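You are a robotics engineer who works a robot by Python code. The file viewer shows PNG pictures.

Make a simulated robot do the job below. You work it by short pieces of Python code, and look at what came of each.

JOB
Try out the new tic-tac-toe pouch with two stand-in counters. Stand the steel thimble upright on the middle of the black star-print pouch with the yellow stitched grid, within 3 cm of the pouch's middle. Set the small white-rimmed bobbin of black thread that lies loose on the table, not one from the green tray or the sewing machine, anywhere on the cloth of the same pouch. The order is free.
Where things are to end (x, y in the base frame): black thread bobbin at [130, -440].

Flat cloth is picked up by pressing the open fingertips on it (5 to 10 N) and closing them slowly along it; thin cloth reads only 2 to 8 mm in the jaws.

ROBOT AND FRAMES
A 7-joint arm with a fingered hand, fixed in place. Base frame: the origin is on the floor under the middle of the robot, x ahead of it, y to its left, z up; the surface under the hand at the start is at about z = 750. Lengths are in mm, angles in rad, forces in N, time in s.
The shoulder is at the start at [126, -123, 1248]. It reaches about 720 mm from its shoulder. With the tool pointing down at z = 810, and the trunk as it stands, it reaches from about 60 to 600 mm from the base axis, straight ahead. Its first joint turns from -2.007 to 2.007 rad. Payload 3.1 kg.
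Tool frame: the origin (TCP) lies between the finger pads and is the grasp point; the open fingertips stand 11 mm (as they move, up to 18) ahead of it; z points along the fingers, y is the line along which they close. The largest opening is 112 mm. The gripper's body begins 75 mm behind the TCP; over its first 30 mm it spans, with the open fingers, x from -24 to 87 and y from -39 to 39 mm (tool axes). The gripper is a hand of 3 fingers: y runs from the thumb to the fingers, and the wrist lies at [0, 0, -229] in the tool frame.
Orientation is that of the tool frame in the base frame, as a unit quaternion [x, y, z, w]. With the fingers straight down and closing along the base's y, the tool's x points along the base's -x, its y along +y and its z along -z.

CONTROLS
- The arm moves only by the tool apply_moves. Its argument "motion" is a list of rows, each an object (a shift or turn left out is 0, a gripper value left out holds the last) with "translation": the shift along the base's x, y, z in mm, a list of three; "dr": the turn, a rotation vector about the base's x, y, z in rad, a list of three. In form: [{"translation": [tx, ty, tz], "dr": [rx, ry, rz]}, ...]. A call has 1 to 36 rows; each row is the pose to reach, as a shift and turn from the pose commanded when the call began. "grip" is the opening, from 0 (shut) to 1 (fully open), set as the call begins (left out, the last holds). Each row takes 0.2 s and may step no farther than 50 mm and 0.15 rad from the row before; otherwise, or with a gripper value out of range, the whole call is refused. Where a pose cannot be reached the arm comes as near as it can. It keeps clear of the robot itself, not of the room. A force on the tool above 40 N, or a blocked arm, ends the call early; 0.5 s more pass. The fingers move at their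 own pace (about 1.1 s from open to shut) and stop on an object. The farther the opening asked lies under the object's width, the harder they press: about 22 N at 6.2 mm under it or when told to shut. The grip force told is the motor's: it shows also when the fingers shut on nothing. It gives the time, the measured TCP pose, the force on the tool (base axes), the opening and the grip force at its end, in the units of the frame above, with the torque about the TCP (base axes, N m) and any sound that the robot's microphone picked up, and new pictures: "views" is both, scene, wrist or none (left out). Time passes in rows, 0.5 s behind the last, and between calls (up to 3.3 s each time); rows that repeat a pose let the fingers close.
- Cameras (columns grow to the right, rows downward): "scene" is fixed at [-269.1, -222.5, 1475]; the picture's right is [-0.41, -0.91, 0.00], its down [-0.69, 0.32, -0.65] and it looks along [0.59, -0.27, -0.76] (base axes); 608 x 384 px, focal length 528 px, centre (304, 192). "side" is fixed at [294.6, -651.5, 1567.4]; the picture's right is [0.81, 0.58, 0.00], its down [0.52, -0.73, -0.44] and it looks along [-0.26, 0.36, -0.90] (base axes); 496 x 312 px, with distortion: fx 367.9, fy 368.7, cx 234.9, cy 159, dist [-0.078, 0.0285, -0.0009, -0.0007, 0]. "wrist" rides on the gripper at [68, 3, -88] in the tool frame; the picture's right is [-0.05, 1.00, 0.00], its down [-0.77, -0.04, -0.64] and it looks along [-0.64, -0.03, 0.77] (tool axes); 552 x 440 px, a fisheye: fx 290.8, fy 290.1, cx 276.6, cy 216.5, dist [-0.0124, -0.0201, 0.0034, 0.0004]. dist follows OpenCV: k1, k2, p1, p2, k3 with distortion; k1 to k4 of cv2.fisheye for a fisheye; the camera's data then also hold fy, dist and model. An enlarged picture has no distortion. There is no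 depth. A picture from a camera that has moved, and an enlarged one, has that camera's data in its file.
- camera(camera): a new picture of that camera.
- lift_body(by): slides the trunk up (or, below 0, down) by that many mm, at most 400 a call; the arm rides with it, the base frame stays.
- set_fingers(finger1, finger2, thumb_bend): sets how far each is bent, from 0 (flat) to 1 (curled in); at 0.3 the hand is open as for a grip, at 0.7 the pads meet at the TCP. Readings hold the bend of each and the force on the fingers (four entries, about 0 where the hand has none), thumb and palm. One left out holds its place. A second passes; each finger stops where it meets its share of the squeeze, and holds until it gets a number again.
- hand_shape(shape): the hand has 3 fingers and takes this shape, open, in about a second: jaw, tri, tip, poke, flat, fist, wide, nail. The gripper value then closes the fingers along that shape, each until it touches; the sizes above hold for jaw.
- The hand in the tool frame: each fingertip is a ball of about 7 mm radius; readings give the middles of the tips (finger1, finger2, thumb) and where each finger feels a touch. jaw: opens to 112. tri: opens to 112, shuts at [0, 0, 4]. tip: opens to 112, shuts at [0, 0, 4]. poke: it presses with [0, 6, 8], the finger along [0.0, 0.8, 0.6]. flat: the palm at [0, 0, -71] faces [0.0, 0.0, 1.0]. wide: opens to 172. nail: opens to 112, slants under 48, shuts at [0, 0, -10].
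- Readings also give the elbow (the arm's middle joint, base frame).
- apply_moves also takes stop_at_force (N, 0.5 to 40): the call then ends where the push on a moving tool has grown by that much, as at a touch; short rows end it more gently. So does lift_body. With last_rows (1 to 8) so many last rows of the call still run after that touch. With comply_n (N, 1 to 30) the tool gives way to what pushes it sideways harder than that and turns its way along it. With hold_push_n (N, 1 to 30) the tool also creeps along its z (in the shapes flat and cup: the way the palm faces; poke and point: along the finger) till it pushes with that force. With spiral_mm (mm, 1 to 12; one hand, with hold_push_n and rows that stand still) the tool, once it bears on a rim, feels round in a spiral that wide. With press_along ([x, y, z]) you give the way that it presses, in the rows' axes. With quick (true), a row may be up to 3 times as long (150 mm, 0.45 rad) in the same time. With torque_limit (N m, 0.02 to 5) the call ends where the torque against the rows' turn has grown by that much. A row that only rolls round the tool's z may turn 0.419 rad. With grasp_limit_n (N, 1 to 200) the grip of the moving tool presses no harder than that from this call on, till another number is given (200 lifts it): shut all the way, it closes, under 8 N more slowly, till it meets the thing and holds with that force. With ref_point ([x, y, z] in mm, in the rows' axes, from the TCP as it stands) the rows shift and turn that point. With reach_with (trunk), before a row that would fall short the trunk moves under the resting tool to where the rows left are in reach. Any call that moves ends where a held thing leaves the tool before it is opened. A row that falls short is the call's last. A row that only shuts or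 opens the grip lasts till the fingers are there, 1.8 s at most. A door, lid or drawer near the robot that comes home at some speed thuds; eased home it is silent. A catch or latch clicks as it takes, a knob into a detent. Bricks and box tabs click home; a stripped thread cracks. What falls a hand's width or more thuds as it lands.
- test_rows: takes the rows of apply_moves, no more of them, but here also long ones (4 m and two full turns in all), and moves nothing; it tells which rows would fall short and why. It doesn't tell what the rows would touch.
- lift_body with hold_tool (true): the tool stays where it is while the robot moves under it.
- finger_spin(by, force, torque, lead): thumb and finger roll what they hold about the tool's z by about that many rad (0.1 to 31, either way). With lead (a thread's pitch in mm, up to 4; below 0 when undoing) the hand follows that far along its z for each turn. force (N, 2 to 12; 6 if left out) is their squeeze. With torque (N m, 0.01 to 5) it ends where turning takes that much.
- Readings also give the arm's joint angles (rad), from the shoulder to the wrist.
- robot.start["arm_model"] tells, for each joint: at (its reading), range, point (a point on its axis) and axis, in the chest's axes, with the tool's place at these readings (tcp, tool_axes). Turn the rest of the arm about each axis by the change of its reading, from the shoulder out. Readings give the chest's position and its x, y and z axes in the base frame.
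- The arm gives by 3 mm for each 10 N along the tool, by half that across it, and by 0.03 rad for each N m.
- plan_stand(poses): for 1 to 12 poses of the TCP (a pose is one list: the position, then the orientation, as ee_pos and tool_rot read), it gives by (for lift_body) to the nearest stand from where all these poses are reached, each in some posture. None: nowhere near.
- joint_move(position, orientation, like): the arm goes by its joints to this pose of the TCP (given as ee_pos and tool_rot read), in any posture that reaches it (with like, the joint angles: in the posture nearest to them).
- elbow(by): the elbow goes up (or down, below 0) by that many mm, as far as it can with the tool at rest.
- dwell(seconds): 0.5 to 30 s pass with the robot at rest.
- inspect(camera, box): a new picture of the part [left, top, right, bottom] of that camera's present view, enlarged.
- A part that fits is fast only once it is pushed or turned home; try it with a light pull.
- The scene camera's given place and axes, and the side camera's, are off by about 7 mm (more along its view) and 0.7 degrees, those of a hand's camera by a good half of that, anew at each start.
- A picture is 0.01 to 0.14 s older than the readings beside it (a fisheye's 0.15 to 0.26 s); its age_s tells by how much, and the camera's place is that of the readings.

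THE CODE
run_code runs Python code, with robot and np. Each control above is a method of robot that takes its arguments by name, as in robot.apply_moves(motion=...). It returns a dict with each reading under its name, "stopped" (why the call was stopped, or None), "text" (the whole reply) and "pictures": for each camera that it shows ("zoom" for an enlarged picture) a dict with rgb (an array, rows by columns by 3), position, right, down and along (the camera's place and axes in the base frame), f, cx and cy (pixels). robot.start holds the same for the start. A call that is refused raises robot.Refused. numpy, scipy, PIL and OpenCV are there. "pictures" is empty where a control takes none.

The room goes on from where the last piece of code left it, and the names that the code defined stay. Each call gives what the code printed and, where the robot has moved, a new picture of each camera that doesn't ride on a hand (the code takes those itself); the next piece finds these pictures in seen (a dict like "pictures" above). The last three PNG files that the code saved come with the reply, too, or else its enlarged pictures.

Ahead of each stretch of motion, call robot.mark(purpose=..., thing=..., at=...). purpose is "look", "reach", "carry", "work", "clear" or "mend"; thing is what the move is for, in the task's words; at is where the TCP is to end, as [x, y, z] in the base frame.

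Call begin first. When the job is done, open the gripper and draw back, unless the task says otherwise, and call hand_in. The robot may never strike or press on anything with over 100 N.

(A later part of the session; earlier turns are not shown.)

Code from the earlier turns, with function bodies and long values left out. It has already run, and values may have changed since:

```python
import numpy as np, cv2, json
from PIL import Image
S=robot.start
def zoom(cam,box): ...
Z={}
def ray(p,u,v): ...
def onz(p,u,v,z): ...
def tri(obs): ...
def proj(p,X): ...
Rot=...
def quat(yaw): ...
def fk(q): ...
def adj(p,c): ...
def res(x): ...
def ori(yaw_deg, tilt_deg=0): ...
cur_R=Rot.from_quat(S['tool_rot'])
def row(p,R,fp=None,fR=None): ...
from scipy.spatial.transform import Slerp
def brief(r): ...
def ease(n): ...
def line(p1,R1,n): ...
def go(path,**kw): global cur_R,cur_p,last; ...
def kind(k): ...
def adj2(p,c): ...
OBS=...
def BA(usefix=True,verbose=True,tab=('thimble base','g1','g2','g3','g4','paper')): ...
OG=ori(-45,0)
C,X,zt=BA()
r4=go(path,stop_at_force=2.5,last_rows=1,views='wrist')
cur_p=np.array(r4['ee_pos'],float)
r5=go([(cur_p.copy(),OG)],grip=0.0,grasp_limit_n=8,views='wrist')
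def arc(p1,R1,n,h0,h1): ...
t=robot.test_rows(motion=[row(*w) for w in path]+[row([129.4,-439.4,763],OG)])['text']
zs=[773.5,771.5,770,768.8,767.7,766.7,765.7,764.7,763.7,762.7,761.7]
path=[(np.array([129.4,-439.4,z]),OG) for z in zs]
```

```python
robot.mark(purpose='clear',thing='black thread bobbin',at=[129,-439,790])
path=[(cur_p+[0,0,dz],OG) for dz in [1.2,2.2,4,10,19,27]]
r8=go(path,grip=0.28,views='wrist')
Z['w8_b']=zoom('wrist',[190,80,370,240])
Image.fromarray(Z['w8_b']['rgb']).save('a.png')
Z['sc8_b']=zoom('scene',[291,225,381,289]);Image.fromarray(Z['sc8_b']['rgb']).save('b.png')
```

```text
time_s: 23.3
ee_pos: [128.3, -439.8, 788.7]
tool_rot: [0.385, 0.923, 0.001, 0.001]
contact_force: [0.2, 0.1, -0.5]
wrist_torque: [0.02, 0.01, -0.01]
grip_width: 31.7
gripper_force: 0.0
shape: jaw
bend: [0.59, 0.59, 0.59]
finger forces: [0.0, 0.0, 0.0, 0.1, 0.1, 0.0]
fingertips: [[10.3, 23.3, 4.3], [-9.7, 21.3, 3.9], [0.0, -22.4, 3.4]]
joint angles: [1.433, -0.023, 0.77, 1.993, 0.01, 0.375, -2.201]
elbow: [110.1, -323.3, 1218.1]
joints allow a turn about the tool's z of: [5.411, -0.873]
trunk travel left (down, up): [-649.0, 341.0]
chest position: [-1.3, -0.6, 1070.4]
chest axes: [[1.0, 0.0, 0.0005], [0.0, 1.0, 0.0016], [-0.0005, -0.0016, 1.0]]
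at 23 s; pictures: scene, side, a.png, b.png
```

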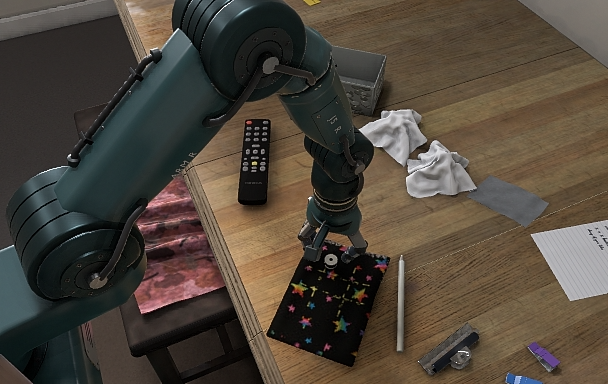

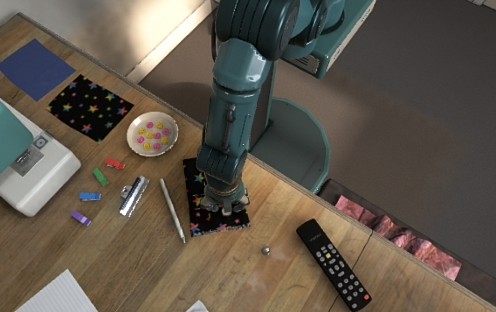

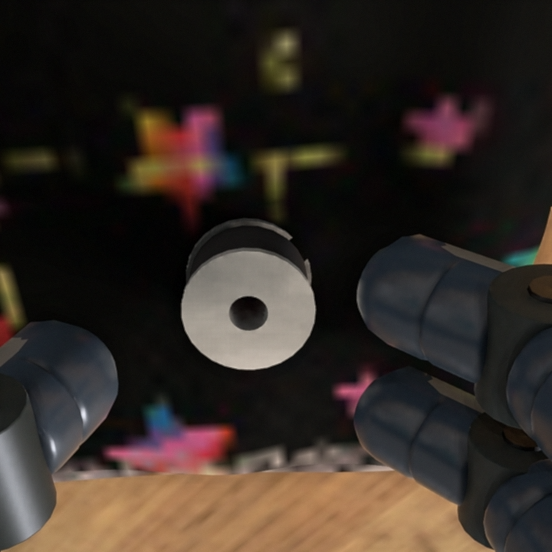

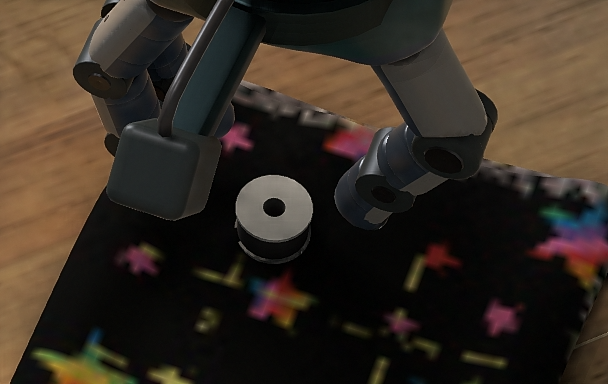

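```python
print('bobbin',tri([(adj2(Z[k],C[kind(k)]),u,v) for k,u,v in [('w8_b',248,313),('sc8_b',274,207)]]))
Z['sc8_t']=zoom('scene',[282,180,342,224])
d=np.abs(Z['sc8_t']['rgb'].astype(float)-Z['sc_t']['rgb'].astype(float))[130:265,255:360].mean();print('thimble change',d)
print('remote corners',[onz(adj2(S['pictures']['scene'],C[0]),u,v,760) for u,v in[(239,203),(266,204)]])
path=arc([250.4,-464.3,791],OG,9,10,10)
t=robot.test_rows(motion=[row(*w) for w in path]+[row([250.4,-464.3,762],OG)])['text'];print(t)
if t.startswith('every') and d<8:
    robot.mark(purpose='reach',thing='steel thimble',at=[250,-464,764])
    r9=go(path,views='wrist')
    Image.fromarray(r9['pictures']['wrist']['rgb']).save('a.png')
    Z['w9_t']=zoom('wrist',[190,90,370,250])
    Image.fromarray(Z['w9_t']['rgb']).save('b.png')
    for n in ['thimble top','thimble base']: print(n,proj(adj2(Z['w9_t'],C[2]),X[n]))
    Z['sc9_p']=zoom('scene',[240,225,420,380]);Image.fromarray(Z['sc9_p']['rgb']).save('c.png')
```

```text
bobbin (array([ 129.7, -441.2,  767.3]), [1.9, 1.9])
thimble change 25.548877131099353
remote corners [array([ 301.4, -346.7,  760. ]), array([ 280.1, -388.5,  760. ])]
every row is in reach
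fingertips at the last pose, as now bent (base frame): [[260.0, -442.0, 759.0], [274.0, -456.0, 759.0], [235.0, -481.0, 760.0]]
at 23 s; pictures: scene, side, 096_zoom.png
```

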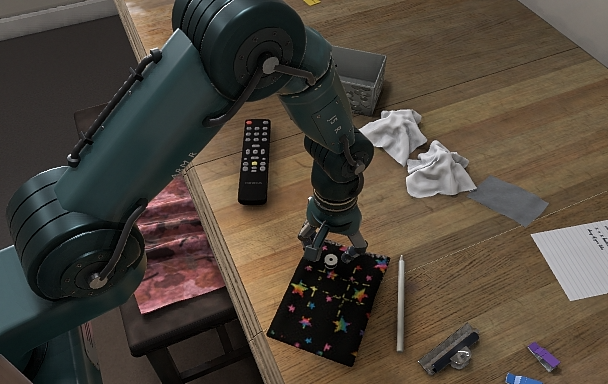

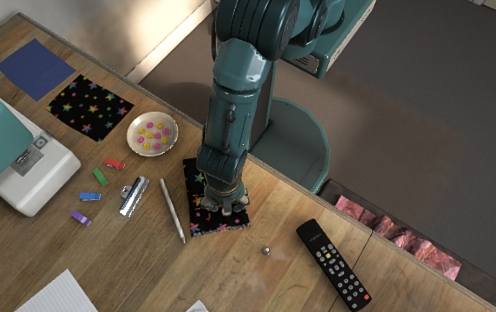

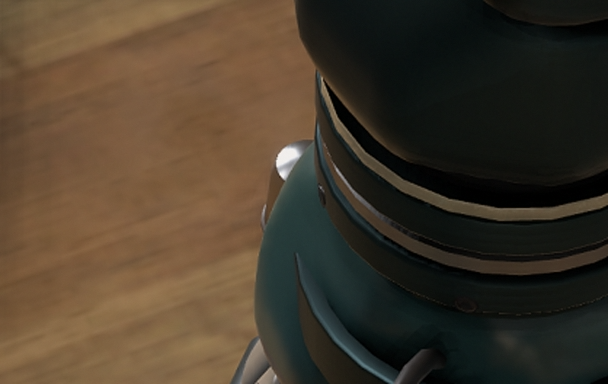

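```python
robot.mark(purpose='reach',thing='steel thimble',at=[250,-464,764])
r9=go(path,views='wrist')
Image.fromarray(r9['pictures']['wrist']['rgb']).save('a.png')
Z['w9_t']=zoom('wrist',[190,90,370,250])
Image.fromarray(Z['w9_t']['rgb']).save('b.png')
for n in ['thimble top','thimble base']: print(n,proj(adj2(Z['w9_t'],C[2]),X[n]))
Z['sc9_p']=zoom('scene',[240,225,420,380]);Image.fromarray(Z['sc9_p']['rgb']).save('c.png')
```

```text
time_s: 25.4
ee_pos: [252.7, -464.2, 792.3]
tool_rot: [0.386, 0.923, 0.001, 0.001]
contact_force: [0.1, 0.6, 0.7]
wrist_torque: [-0.03, 0.03, 0.01]
grip_width: 31.7
gripper_force: 0.0
shape: jaw
bend: [0.59, 0.59, 0.59]
finger forces: [0.0, 0.1, 0.1, 0.0, 0.1, 0.1]
fingertips: [[10.3, 23.3, 4.3], [-9.7, 21.3, 3.9], [0.0, -22.4, 3.4]]
joint angles: [1.225, -0.065, 0.904, 1.644, 0.005, 0.588, -1.948]
elbow: [188.6, -320.7, 1192.7]
joints allow a turn about the tool's z of: [5.061, -1.047]
trunk travel left (down, up): [-649.0, 341.0]
chest position: [0.1, -0.9, 1071.8]
chest axes: [[1.0, 0.0, -0.0002], [0.0, 1.0, 0.0017], [0.0002, -0.0017, 1.0]]
thimble top [232.4 238.4]
thimble base [234.  193.4]
at 25 s; pictures: scene, side, a.png, b.png, c.png
```

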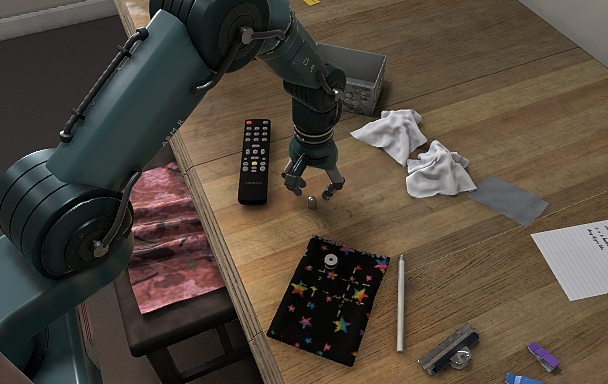

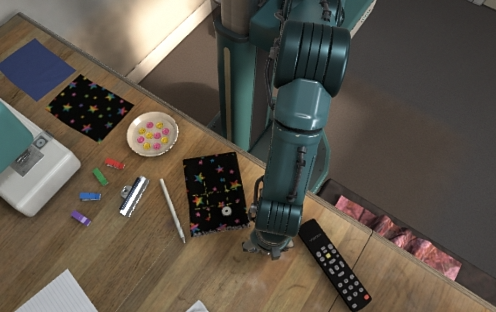

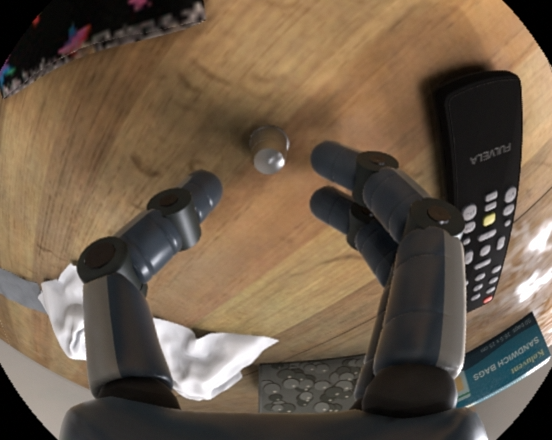

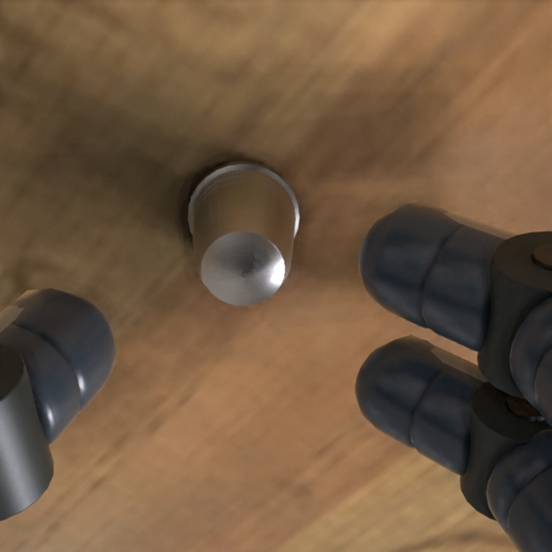

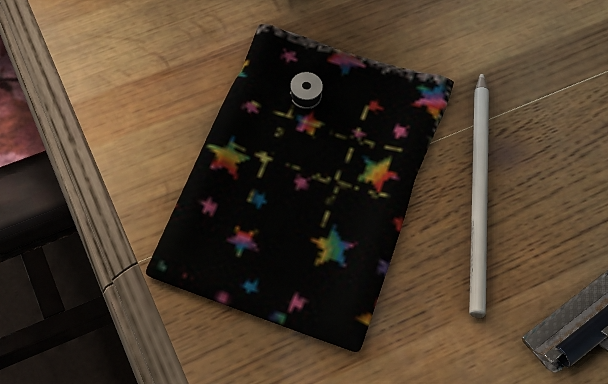

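```python
def tool(r,P):
    return Rot.from_quat(r['tool_rot']).inv().apply(np.array(P)-np.array(r['ee_pos']))
print('check on the held bobbin',tool(r5,onz(adj2(Z['w5_b'],C[2]),234,293,761.2)), 'before closing',tool(r4,onz(adj2(Z['w4_b'],C[2]),243.5,297,761.2)))
pw=adj2(Z['w9_t'],C[2])
b=onz(pw,244,215,751.5);print('base',b,tool(r9,b),np.linalg.norm(onz(pw,188,215,751.5)-onz(pw,300,215,751.5)))
for z in (768,770,772):
    t=onz(pw,243,269,z);print('top',t,tool(r9,t),np.linalg.norm(onz(pw,201,269,z)-onz(pw,285,269,z)))
print(tool(r9,Z['w9_t']['position']),tool(r5,Z['w5_b']['position']),tool(r4,Z['w4_b']['position']))
Z['sc9_t']=zoom('scene',[272,160,362,224]);Image.fromarray(Z['sc9_t']['rgb']).save('a.png')
ps=adj2(Z['sc9_t'],C[0]);Rm9=Rot.from_quat(r9['tool_rot']).as_matrix()
print([proj(ps,np.array(r9['ee_pos'])+Rm9@np.array(t)) for t in r9['fingertips']],proj(ps,X['thimble top']))
```

```text
check on the held bobbin [-3.6 -1.6  1.2] before closing [-4.5 -0.5  1.4]
base [ 254.8 -465.3  751.5] [-2.2  0.7 40.8] 18.247638733155913
top [ 255.5 -466.   768. ] [-3.3  0.6 24.3] 12.403475346229277
top [ 254.8 -465.2  770. ] [-2.2  0.8 22.3] 12.170231146499177
top [ 254.2 -464.4  772. ] [-1.2  0.9 20.3] 11.936986946769071
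[ 67.1   4.  -88.1] [ 67.7   2.9 -89.3] [ 67.7   2.9 -89.2]
[array([186.8, 188.2]), array([219.4, 139. ]), array([351.8, 205.1])] [275.7 233.9]
at 25 s; pictures: a.png
```

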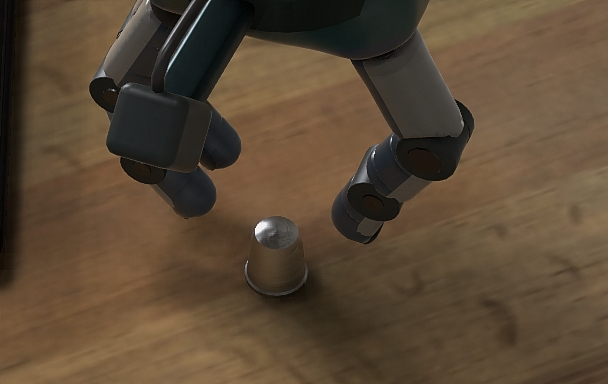

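```python
robot.mark(purpose='reach',thing='steel thimble',at=[250,-464,766])
path=line([250.4,-464.3,766],OG,6)
r10=go(path,stop_at_force=4,views='wrist')
Z['w10_t']=zoom('wrist',[190,110,370,270])
Image.fromarray(Z['w10_t']['rgb']).save('a.png')
Z['sc10_t']=zoom('scene',[272,160,362,224]);Image.fromarray(Z['sc10_t']['rgb']).save('b.png')
```

```text
time_s: 27.0
ee_pos: [252.3, -464.0, 766.3]
tool_rot: [0.385, 0.923, 0.001, 0.001]
contact_force: [-0.2, -0.1, -0.1]
wrist_torque: [0.04, 0.02, -0.01]
grip_width: 31.7
gripper_force: 0.1
shape: jaw
bend: [0.59, 0.59, 0.59]
finger forces: [0.1, 0.0, 0.0, 0.0, 0.0, 0.0]
fingertips: [[10.3, 23.3, 4.3], [-9.7, 21.3, 3.9], [0.0, -22.4, 3.4]]
joint angles: [1.223, -0.061, 0.986, 1.613, 0.005, 0.538, -1.95]
elbow: [193.8, -331.8, 1175.1]
joints allow a turn about the tool's z of: [5.061, -1.047]
trunk travel left (down, up): [-649.0, 341.0]
chest position: [0.2, -1.0, 1071.8]
chest axes: [[1.0, 0.0, -0.0002], [0.0, 1.0, 0.0018], [0.0002, -0.0018, 1.0]]
at 27 s; pictures: scene, side, a.png, b.png
```

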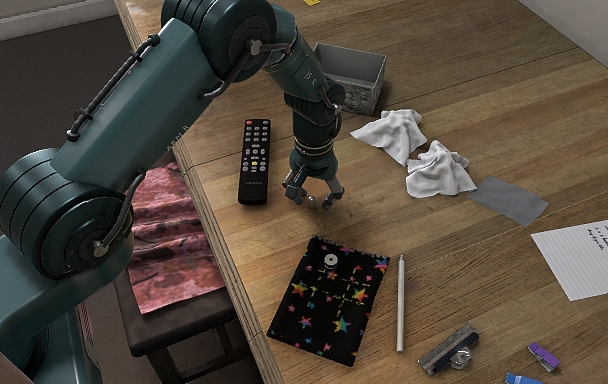

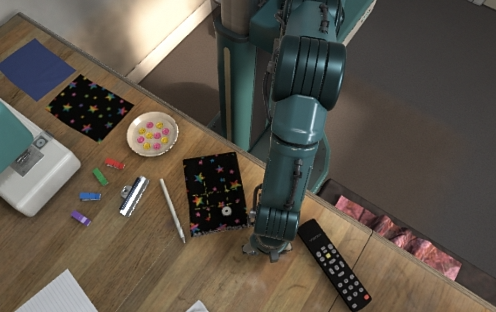

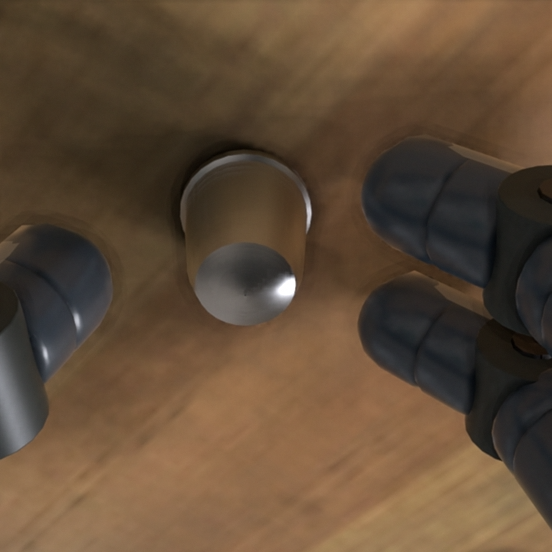

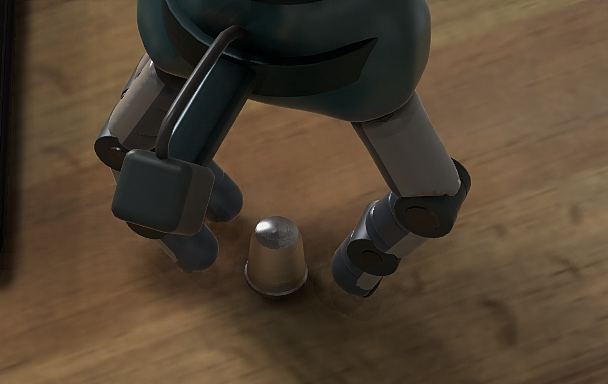

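```python
pw=adj2(Z['w10_t'],C[2])
corr=np.array([2.7,1.7,0])
b=onz(pw,246,214,751.5);print('base',tool(r10,b)+corr,np.linalg.norm(onz(pw,180,214,751.5)-onz(pw,312,214,751.5)))
for z in (768,770):
    t=onz(pw,246,284,z);print('top',tool(r10,t)+corr,np.linalg.norm(onz(pw,195,284,z)-onz(pw,296,284,z)))
print(tool(r10,Z['w10_t']['position']))
for nm,(u,v),zz in [('f1',(422,195),4.3),('f2',(412,327),3.9),('th',(52,285),3.4)]:
    print(nm,tool(r10,onz(pw,u,v,766.3-zz))+corr)
```

```text
base [ 1.2  1.6 14.8] 17.754617034644856
top [ 0.9  1.7 -1.7] 12.024289122872732
top [ 2.2  1.9 -3.7] 11.729818911178786
[ 66.3   2.7 -89.4]
f1 [ 8.1 23.1  4.4]
f2 [-11.1  22.9   4. ]
th [ -1.  -23.    3.3]
at 27 s; pictures: none, as the robot has not moved
```

```python
robot.mark(purpose='reach',thing='steel thimble',at=[249,-462,766])
p=cur_p+[-1.8,1.8,0]
r11=go([(p,OG)],grip=0.2,views='none')
r12=go([(p,OG)],grip=0.0,grasp_limit_n=6,views='wrist')
Z['w12_t']=zoom('wrist',[190,110,370,270])
Image.fromarray(Z['w12_t']['rgb']).save('a.png')
Z['sc12_t']=zoom('scene',[272,160,362,224]);Image.fromarray(Z['sc12_t']['rgb']).save('b.png')
```

```text
time_s: 27.6
ee_pos: [249.0, -463.7, 766.8]
tool_rot: [0.385, 0.923, 0.001, 0.001]
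contact_force: [0.1, 0.1, 0.4]
wrist_torque: [0.0, -0.01, 0.02]
grip_width: 27.8
gripper_force: 1.1
shape: jaw
bend: [0.61, 0.6, 0.61]
finger forces: [0.0, 0.1, 0.0, 0.1, 0.0, 0.0]
fingertips: [[10.5, 20.3, 4.3], [-9.6, 20.2, 4.4], [0.3, -19.6, 3.2]]
joint angles: [1.227, -0.061, 0.979, 1.628, 0.007, 0.531, -1.953]
elbow: [194.5, -330.5, 1177.9]
joints allow a turn about the tool's z of: [5.061, -1.047]
trunk travel left (down, up): [-649.0, 341.0]
chest position: [0.1, -1.0, 1071.8]
chest axes: [[1.0, 0.0, -0.0002], [0.0, 1.0, 0.0017], [0.0002, -0.0017, 1.0]]
time_s: 28.9
ee_pos: [249.1, -463.7, 766.9]
tool_rot: [0.385, 0.923, 0.001, 0.001]
contact_force: [-0.3, -0.3, 0.5]
mean force: [-0.04, -0.03, -0.06]
wrist_torque: [0.02, 0.0, -0.03]
grip_width: 5.9
gripper_force: 4.4
shape: jaw
bend: [0.69, 0.66, 0.68]
finger forces: [1.3, 3.6, 0.1, 0.1, 3.9, 0.0]
fingertips: [[10.1, 8.0, 4.0], [-9.8, 12.7, 4.3], [0.4, -10.4, 4.4]]
touch: [[5.1, 5.8, 5.3], [-7.5, 8.6, 5.2], [-2.1, -5.2, 4.3]]
joint angles: [1.227, -0.061, 0.979, 1.627, 0.007, 0.531, -1.953]
elbow: [192.6, -329.2, 1174.8]
joints allow a turn about the tool's z of: [5.061, -1.047]
trunk travel left (down, up): [-649.0, 341.0]
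chest position: [0.1, -0.9, 1071.8]
chest axes: [[1.0, 0.0, -0.0002], [0.0, 1.0, 0.0017], [0.0002, -0.0017, 1.0]]
at 29 s; pictures: scene, side, a.png, b.png
```

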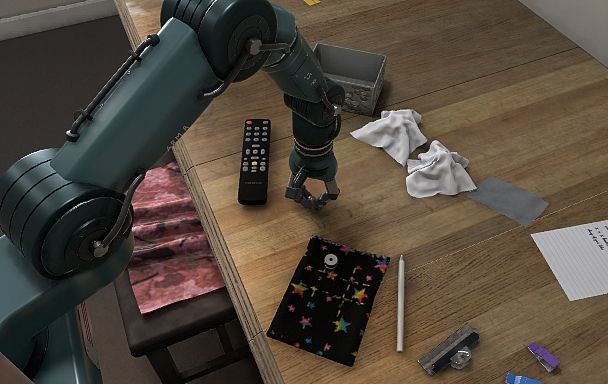

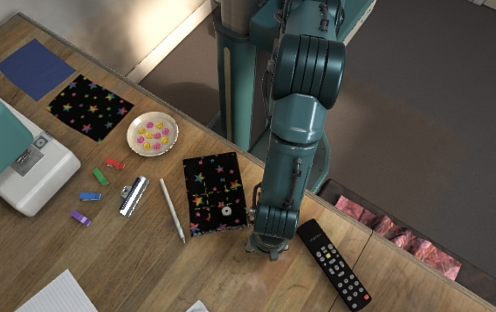

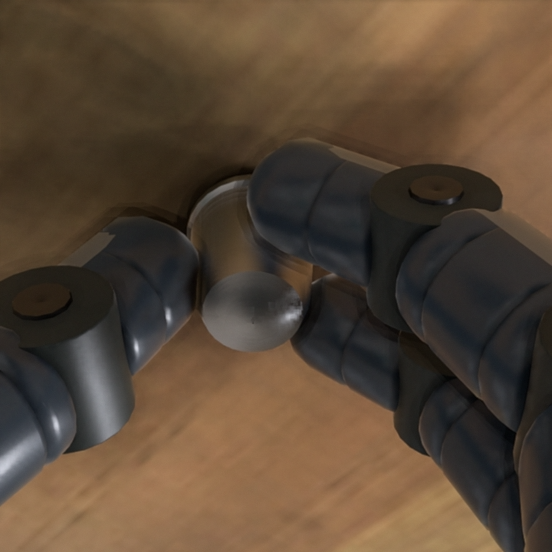

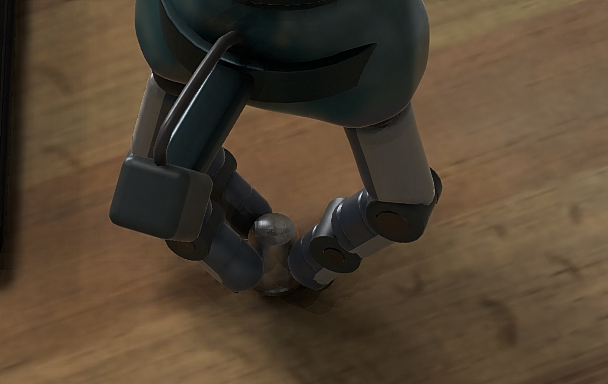

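```python
ps=adj2(Z['sc9_p'],C[0])
cs=np.array([onz(ps,u,v,751.7) for u,v in [(260,25),(453,80),(358,352),(146,274)]]);mid=cs.mean(0);print(cs,mid)
print('bobbin',onz(ps,306,86,764))
tgt=mid[:2]-np.array([3.0,0.1])
path=arc([tgt[0],tgt[1],782],OG,15,65,50)
print([np.round(p,0).tolist() for p,_ in path])
t=robot.test_rows(motion=[row(*w) for w in path]+[row([tgt[0],tgt[1],765],OG),row([tgt[0],tgt[1],880],OG)])['text'];print(t)
if t.startswith('every'):
    robot.mark(purpose='carry',thing='steel thimble',at=[float(tgt[0]),float(tgt[1]),769])
    r13=go(path,views='wrist')
    Image.fromarray(r13['pictures']['wrist']['rgb']).save('a.png')
    Z['w13_t']=zoom('wrist',[190,110,370,270])
    Image.fromarray(Z['w13_t']['rgb']).save('b.png')
    Z['sc13_t']=zoom('scene',[275,250,375,320]);Image.fromarray(Z['sc13_t']['rgb']).save('c.png')
```

```text
[[ 193.  -436.6  751.7]
 [ 101.8 -532.9  751.7]
 [ -33.5 -393.8  751.7]
 [  58.7 -301.9  751.7]] [  80.  -416.3  751.7]
bobbin [ 130. -440.  764.]
[[249.0, -462.0, 768.0], [247.0, -462.0, 775.0], [243.0, -461.0, 784.0], [235.0, -459.0, 794.0], [220.0, -455.0, 804.0], [200.0, -449.0, 811.0], [176.0, -443.0, 816.0], [150.0, -436.0, 817.0], [126.0, -430.0, 815.0], [106.0, -424.0, 810.0], [91.0, -420.0, 804.0], [82.0, -418.0, 796.0], [78.0, -417.0, 789.0], [77.0, -416.0, 784.0], [77.0, -416.0, 782.0]]
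every row is in reach
fingertips at the last pose, as now bent (base frame): [[76.0, -404.0, 877.0], [94.0, -415.0, 876.0], [70.0, -424.0, 877.0]]
time_s: 32.2
ee_pos: [76.9, -416.5, 782.7]
tool_rot: [0.385, 0.923, 0.001, 0.001]
contact_force: [-0.3, 0.8, -0.6]
wrist_torque: [-0.01, -0.03, -0.01]
grip_width: 7.2
gripper_force: 6.1
shape: jaw
bend: [0.7, 0.66, 0.68]
finger forces: [1.5, 4.5, 0.1, 0.0, 4.9, 0.1]
fingertips: [[10.1, 8.0, 4.0], [-9.8, 12.7, 4.3], [0.0, -9.9, 3.0]]
touch: [[4.8, 6.3, 3.7], [-6.9, 8.7, 5.5], [-1.2, -5.2, 3.6]]
joint angles: [1.517, 0.021, 0.745, 2.136, 0.017, 0.258, -2.335]
elbow: [71.6, -326.2, 1222.5]
joints allow a turn about the tool's z of: [5.585, -0.873]
trunk travel left (down, up): [-649.0, 341.0]
chest position: [-1.3, -2.0, 1072.5]
chest axes: [[1.0, 0.0, 0.0007], [0.0, 1.0, 0.0017], [-0.0007, -0.0017, 1.0]]
at 32 s; pictures: scene, side, a.png, b.png, c.png
```

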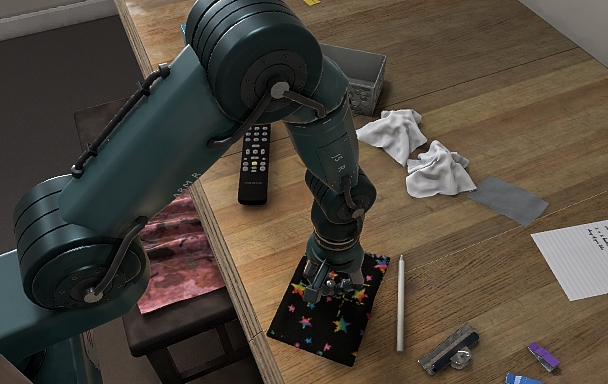

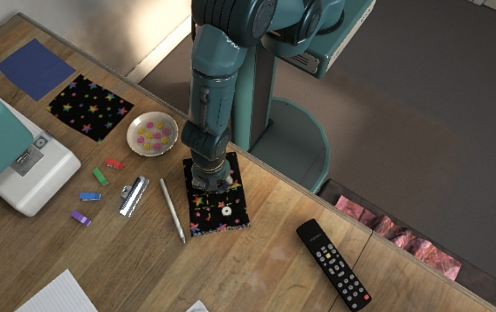

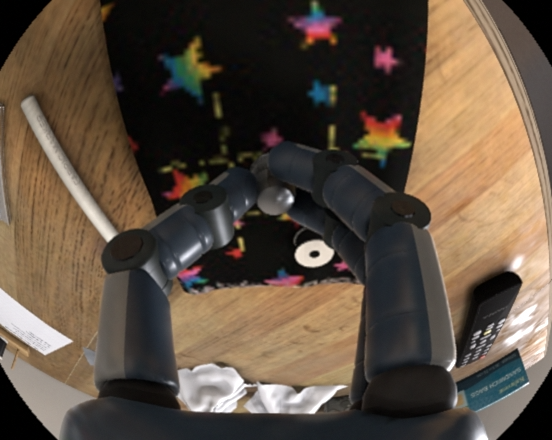

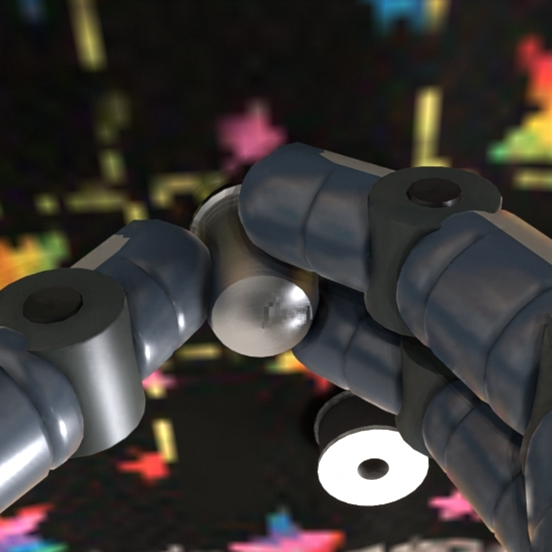

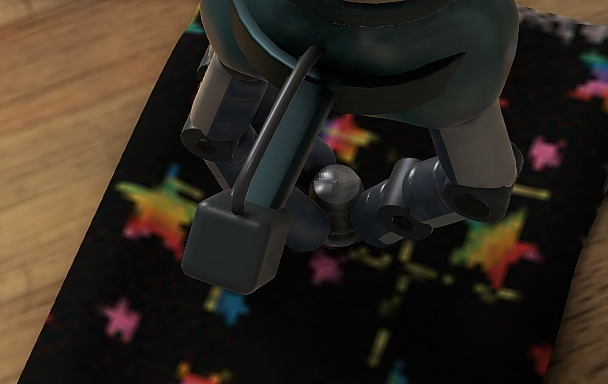

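```python
robot.mark(purpose='carry',thing='steel thimble',at=[float(tgt[0]),float(tgt[1]),768])
zs=[779.5,776,773,771,769.7,768.7,767.8,767.1]
path=[(np.array([tgt[0],tgt[1],z]),OG) for z in zs]
r14=go(path,stop_at_force=2.0,views='wrist')
Z['w14_t']=zoom('wrist',[190,110,370,270])
Image.fromarray(Z['w14_t']['rgb']).save('b.png')
Z['sc14_t']=zoom('scene',[290,265,360,315]);Image.fromarray(Z['sc14_t']['rgb']).save('c.png')
```

```text
time_s: 34.6
ee_pos: [77.8, -417.5, 767.5]
tool_rot: [0.385, 0.923, 0.001, 0.001]
contact_force: [-0.6, -0.7, 1.4]
wrist_torque: [-0.01, -0.03, -0.01]
grip_width: 6.0
gripper_force: 6.1
shape: jaw
bend: [0.69, 0.66, 0.68]
finger forces: [0.9, 4.8, 0.0, 0.0, 5.2, 0.1]
fingertips: [[10.1, 8.0, 4.0], [-9.8, 12.7, 4.3], [0.0, -9.9, 3.0]]
touch: [[4.9, 5.5, 5.2], [-7.2, 8.9, 4.9], [-2.1, -4.9, 4.0]]
joint angles: [1.517, 0.021, 0.805, 2.114, 0.019, 0.222, -2.337]
elbow: [73.7, -334.2, 1213.2]
joints allow a turn about the tool's z of: [5.585, -0.698]
trunk travel left (down, up): [-649.0, 341.0]
chest position: [-1.5, -1.9, 1072.5]
chest axes: [[1.0, 0.0, 0.0008], [0.0, 1.0, 0.0016], [-0.0008, -0.0016, 1.0]]
stopped in row 8: the force on the tool changed by as much as was asked; the commanded pose now lies on the row's line, as far along as the tool got
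at 35 s; pictures: scene, side, b.png, c.png
```

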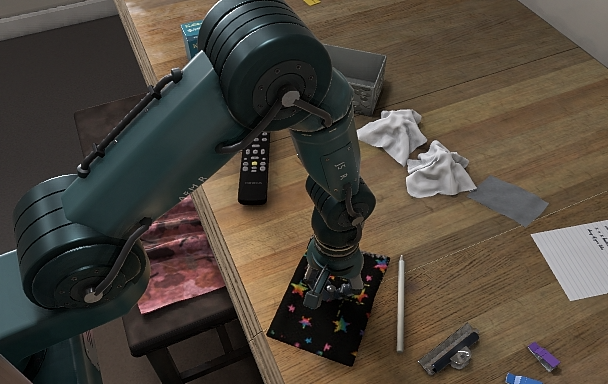

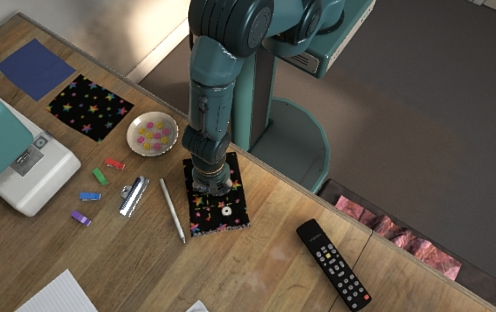

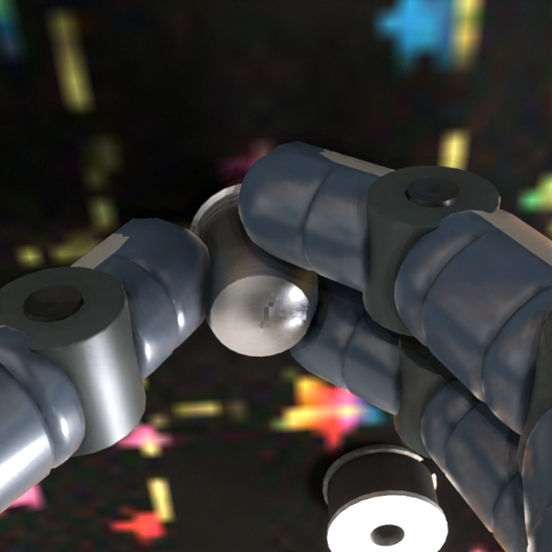

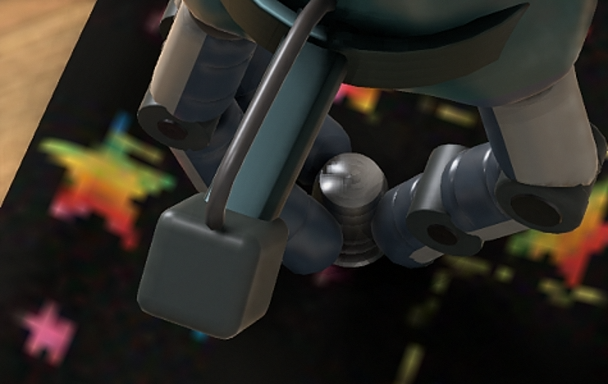

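```python
robot.mark(purpose='clear',thing='steel thimble',at=[78,-417,805])
path=[(cur_p+[0,0,dz],OG) for dz in [0.3,0.6,2,7,16,28,38]]
r15=go(path,grip=0.32,views='wrist')
Z['w15_t']=zoom('wrist',[190,60,370,240])
Image.fromarray(Z['w15_t']['rgb']).save('b.png')
Z['sc15_t']=zoom('scene',[290,265,360,315]);Image.fromarray(Z['sc15_t']['rgb']).save('c.png')
```

```text
time_s: 36.8
ee_pos: [75.5, -419.1, 806.8]
tool_rot: [0.38, 0.925, 0.001, 0.003]
contact_force: [0.1, 0.6, 0.2]
wrist_torque: [0.0, 0.01, 0.0]
grip_width: 36.0
gripper_force: 0.1
shape: jaw
bend: [0.57, 0.57, 0.57]
finger forces: [0.0, 0.1, 0.0, 0.0, 0.0, 0.1]
fingertips: [[9.8, 25.2, 3.8], [-8.9, 25.1, 5.0], [0.5, -26.5, 2.0]]
joint angles: [1.518, 0.023, 0.651, 2.15, 0.016, 0.339, -2.346]
elbow: [71.8, -309.0, 1239.0]
joints allow a turn about the tool's z of: [5.585, -0.698]
trunk travel left (down, up): [-649.0, 341.0]
chest position: [-1.4, -1.8, 1072.4]
chest axes: [[1.0, 0.0, 0.0008], [0.0, 1.0, 0.0015], [-0.0008, -0.0015, 1.0]]
at 37 s; pictures: scene, side, b.png, c.png
```

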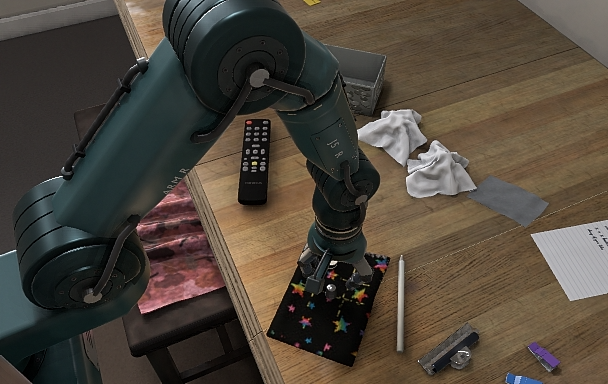

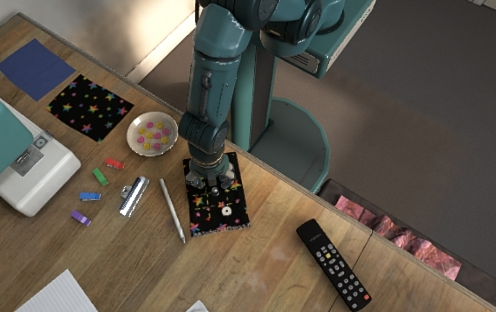

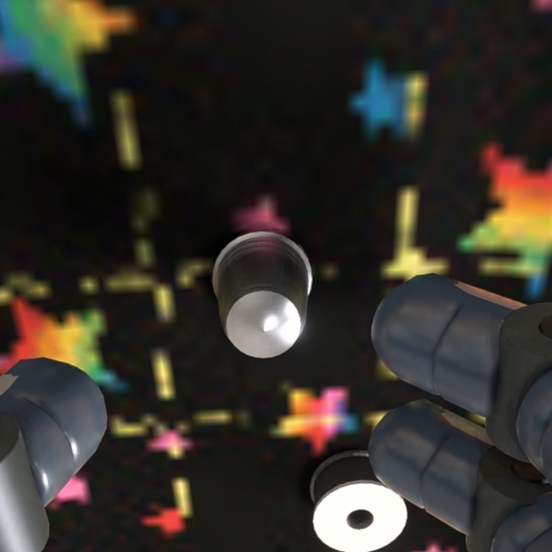

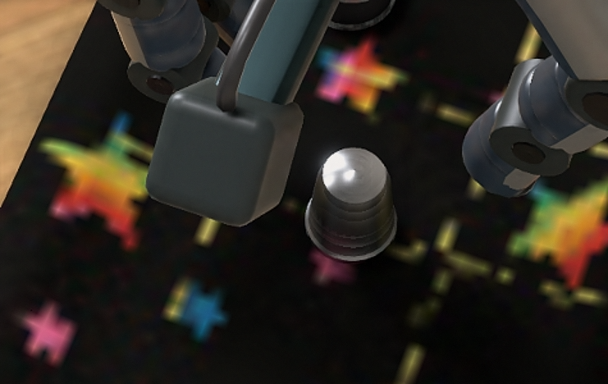

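```python
end=[195,-415,920]
path=arc(end,OG,10,60,-20)
t=robot.test_rows(motion=[row(*w) for w in path])['text'];print(t)
if t.startswith('every'):
    robot.mark(purpose='clear',thing='steel thimble',at=end)
    r16=go(path,grip=1.0,grasp_limit_n=200,views='none')
    Z['sc16_p']=zoom('scene',[240,225,420,380]);Image.fromarray(Z['sc16_p']['rgb']).save('a.png')
    Z['sd16_p']=zoom('side',[150,140,280,250]);Image.fromarray(Z['sd16_p']['rgb']).save('b.png')
    Z['sc16_t']=zoom('scene',[285,245,375,305]);Image.fromarray(Z['sc16_t']['rgb']).save('c.png')
```

```text
every row is in reach
fingertips at the last pose, as now bent (base frame): [[205.0, -390.0, 916.0], [219.0, -404.0, 915.0], [176.0, -433.0, 917.0]]
time_s: 39.2
ee_pos: [194.7, -414.4, 919.5]
tool_rot: [0.381, 0.924, 0.001, 0.003]
contact_force: [0.2, -0.4, 0.1]
wrist_torque: [0.0, 0.02, 0.03]
grip_width: 111.5
gripper_force: 0.1
shape: jaw
bend: [0.3, 0.29, 0.3]
finger forces: [0.0, 0.1, 0.0, 0.0, 0.0, 0.0]
fingertips: [[9.7, 63.0, 4.0], [-9.8, 63.1, 4.1], [0.1, -64.5, 2.5]]
joint angles: [1.276, -0.03, 0.332, 2.012, 0.007, 0.796, -2.042]
elbow: [134.6, -238.2, 1284.3]
joints allow a turn about the tool's z of: [5.236, -1.047]
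trunk travel left (down, up): [-649.0, 341.0]
chest position: [-0.2, -0.8, 1071.5]
chest axes: [[1.0, 0.0, 0.0001], [0.0, 1.0, 0.0014], [-0.0001, -0.0014, 1.0]]
at 39 s; pictures: scene, side, a.png, b.png, c.png
```

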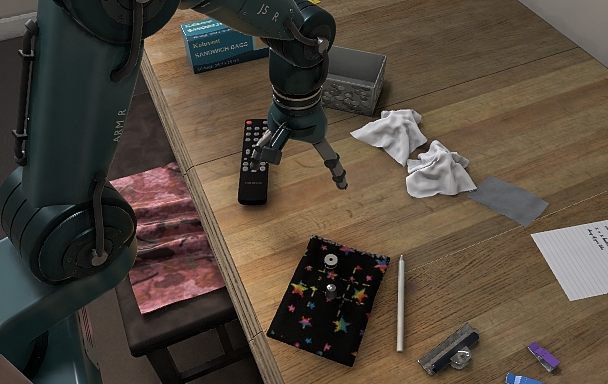

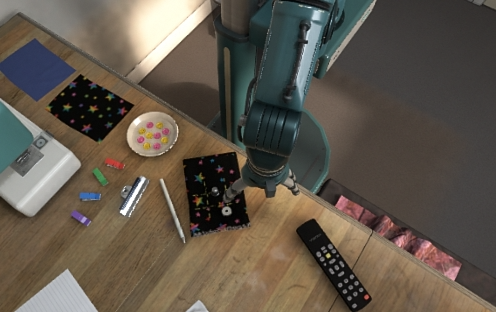

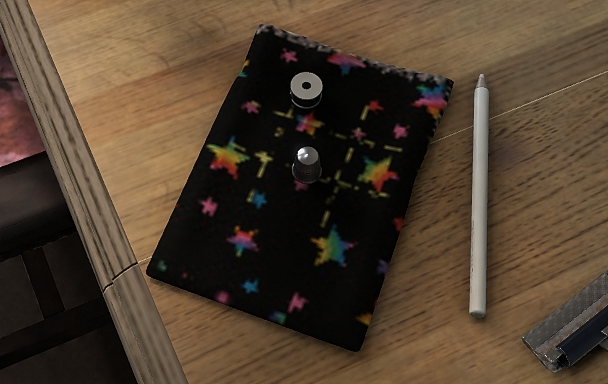

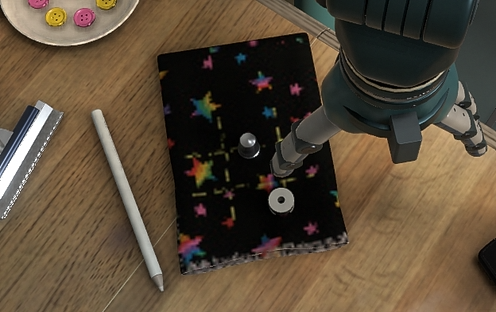

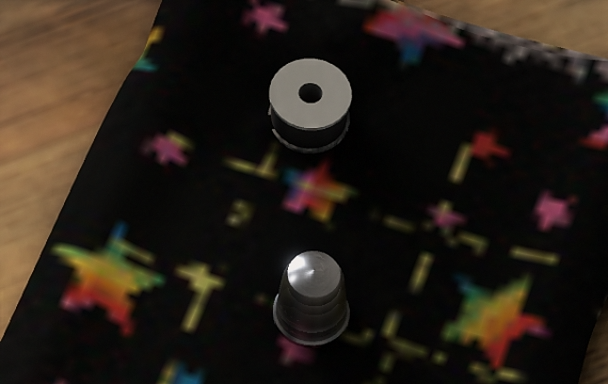

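```python
def T(o): return tri([(adj2(Z[k],C[kind(k)]),u,v) for k,u,v in o])
bb=T([('sc16_t',310,93),('sd16_p',281,200)]);tt=T([('sc16_t',314,272),('sd16_p',248,140)])
base=onz(adj2(Z['sc16_t'],C[0]),311.5,316,753)
cs=np.array([T(o)[0] for o in [[('sc16_p',260,25),('sd16_p',349,244)],[('sc16_p',453,80),('sd16_p',182,274)],[('sc16_p',358,352),('sd16_p',158,54)],[('sc16_p',146,274),('sd16_p',307,33)]]])
print('bobbin',bb,'thimble top',tt,'base',base,'pouch middle',cs.mean(0),'dist',np.linalg.norm(base[:2]-cs.mean(0)[:2]))
```

```text
bobbin (array([ 131.5, -441.2,  761.7]), [0.1, 0.1]) thimble top (array([  81.8, -417.7,  770.2]), [0.1, 0.1]) base [  79.9 -416.8  753. ] pouch middle [  80.4 -416.1  751.3] dist 0.8031389188096457
at 39 s; pictures: none, as the robot has not moved
```

Request:
hand_in()

```text
Handed in.
```

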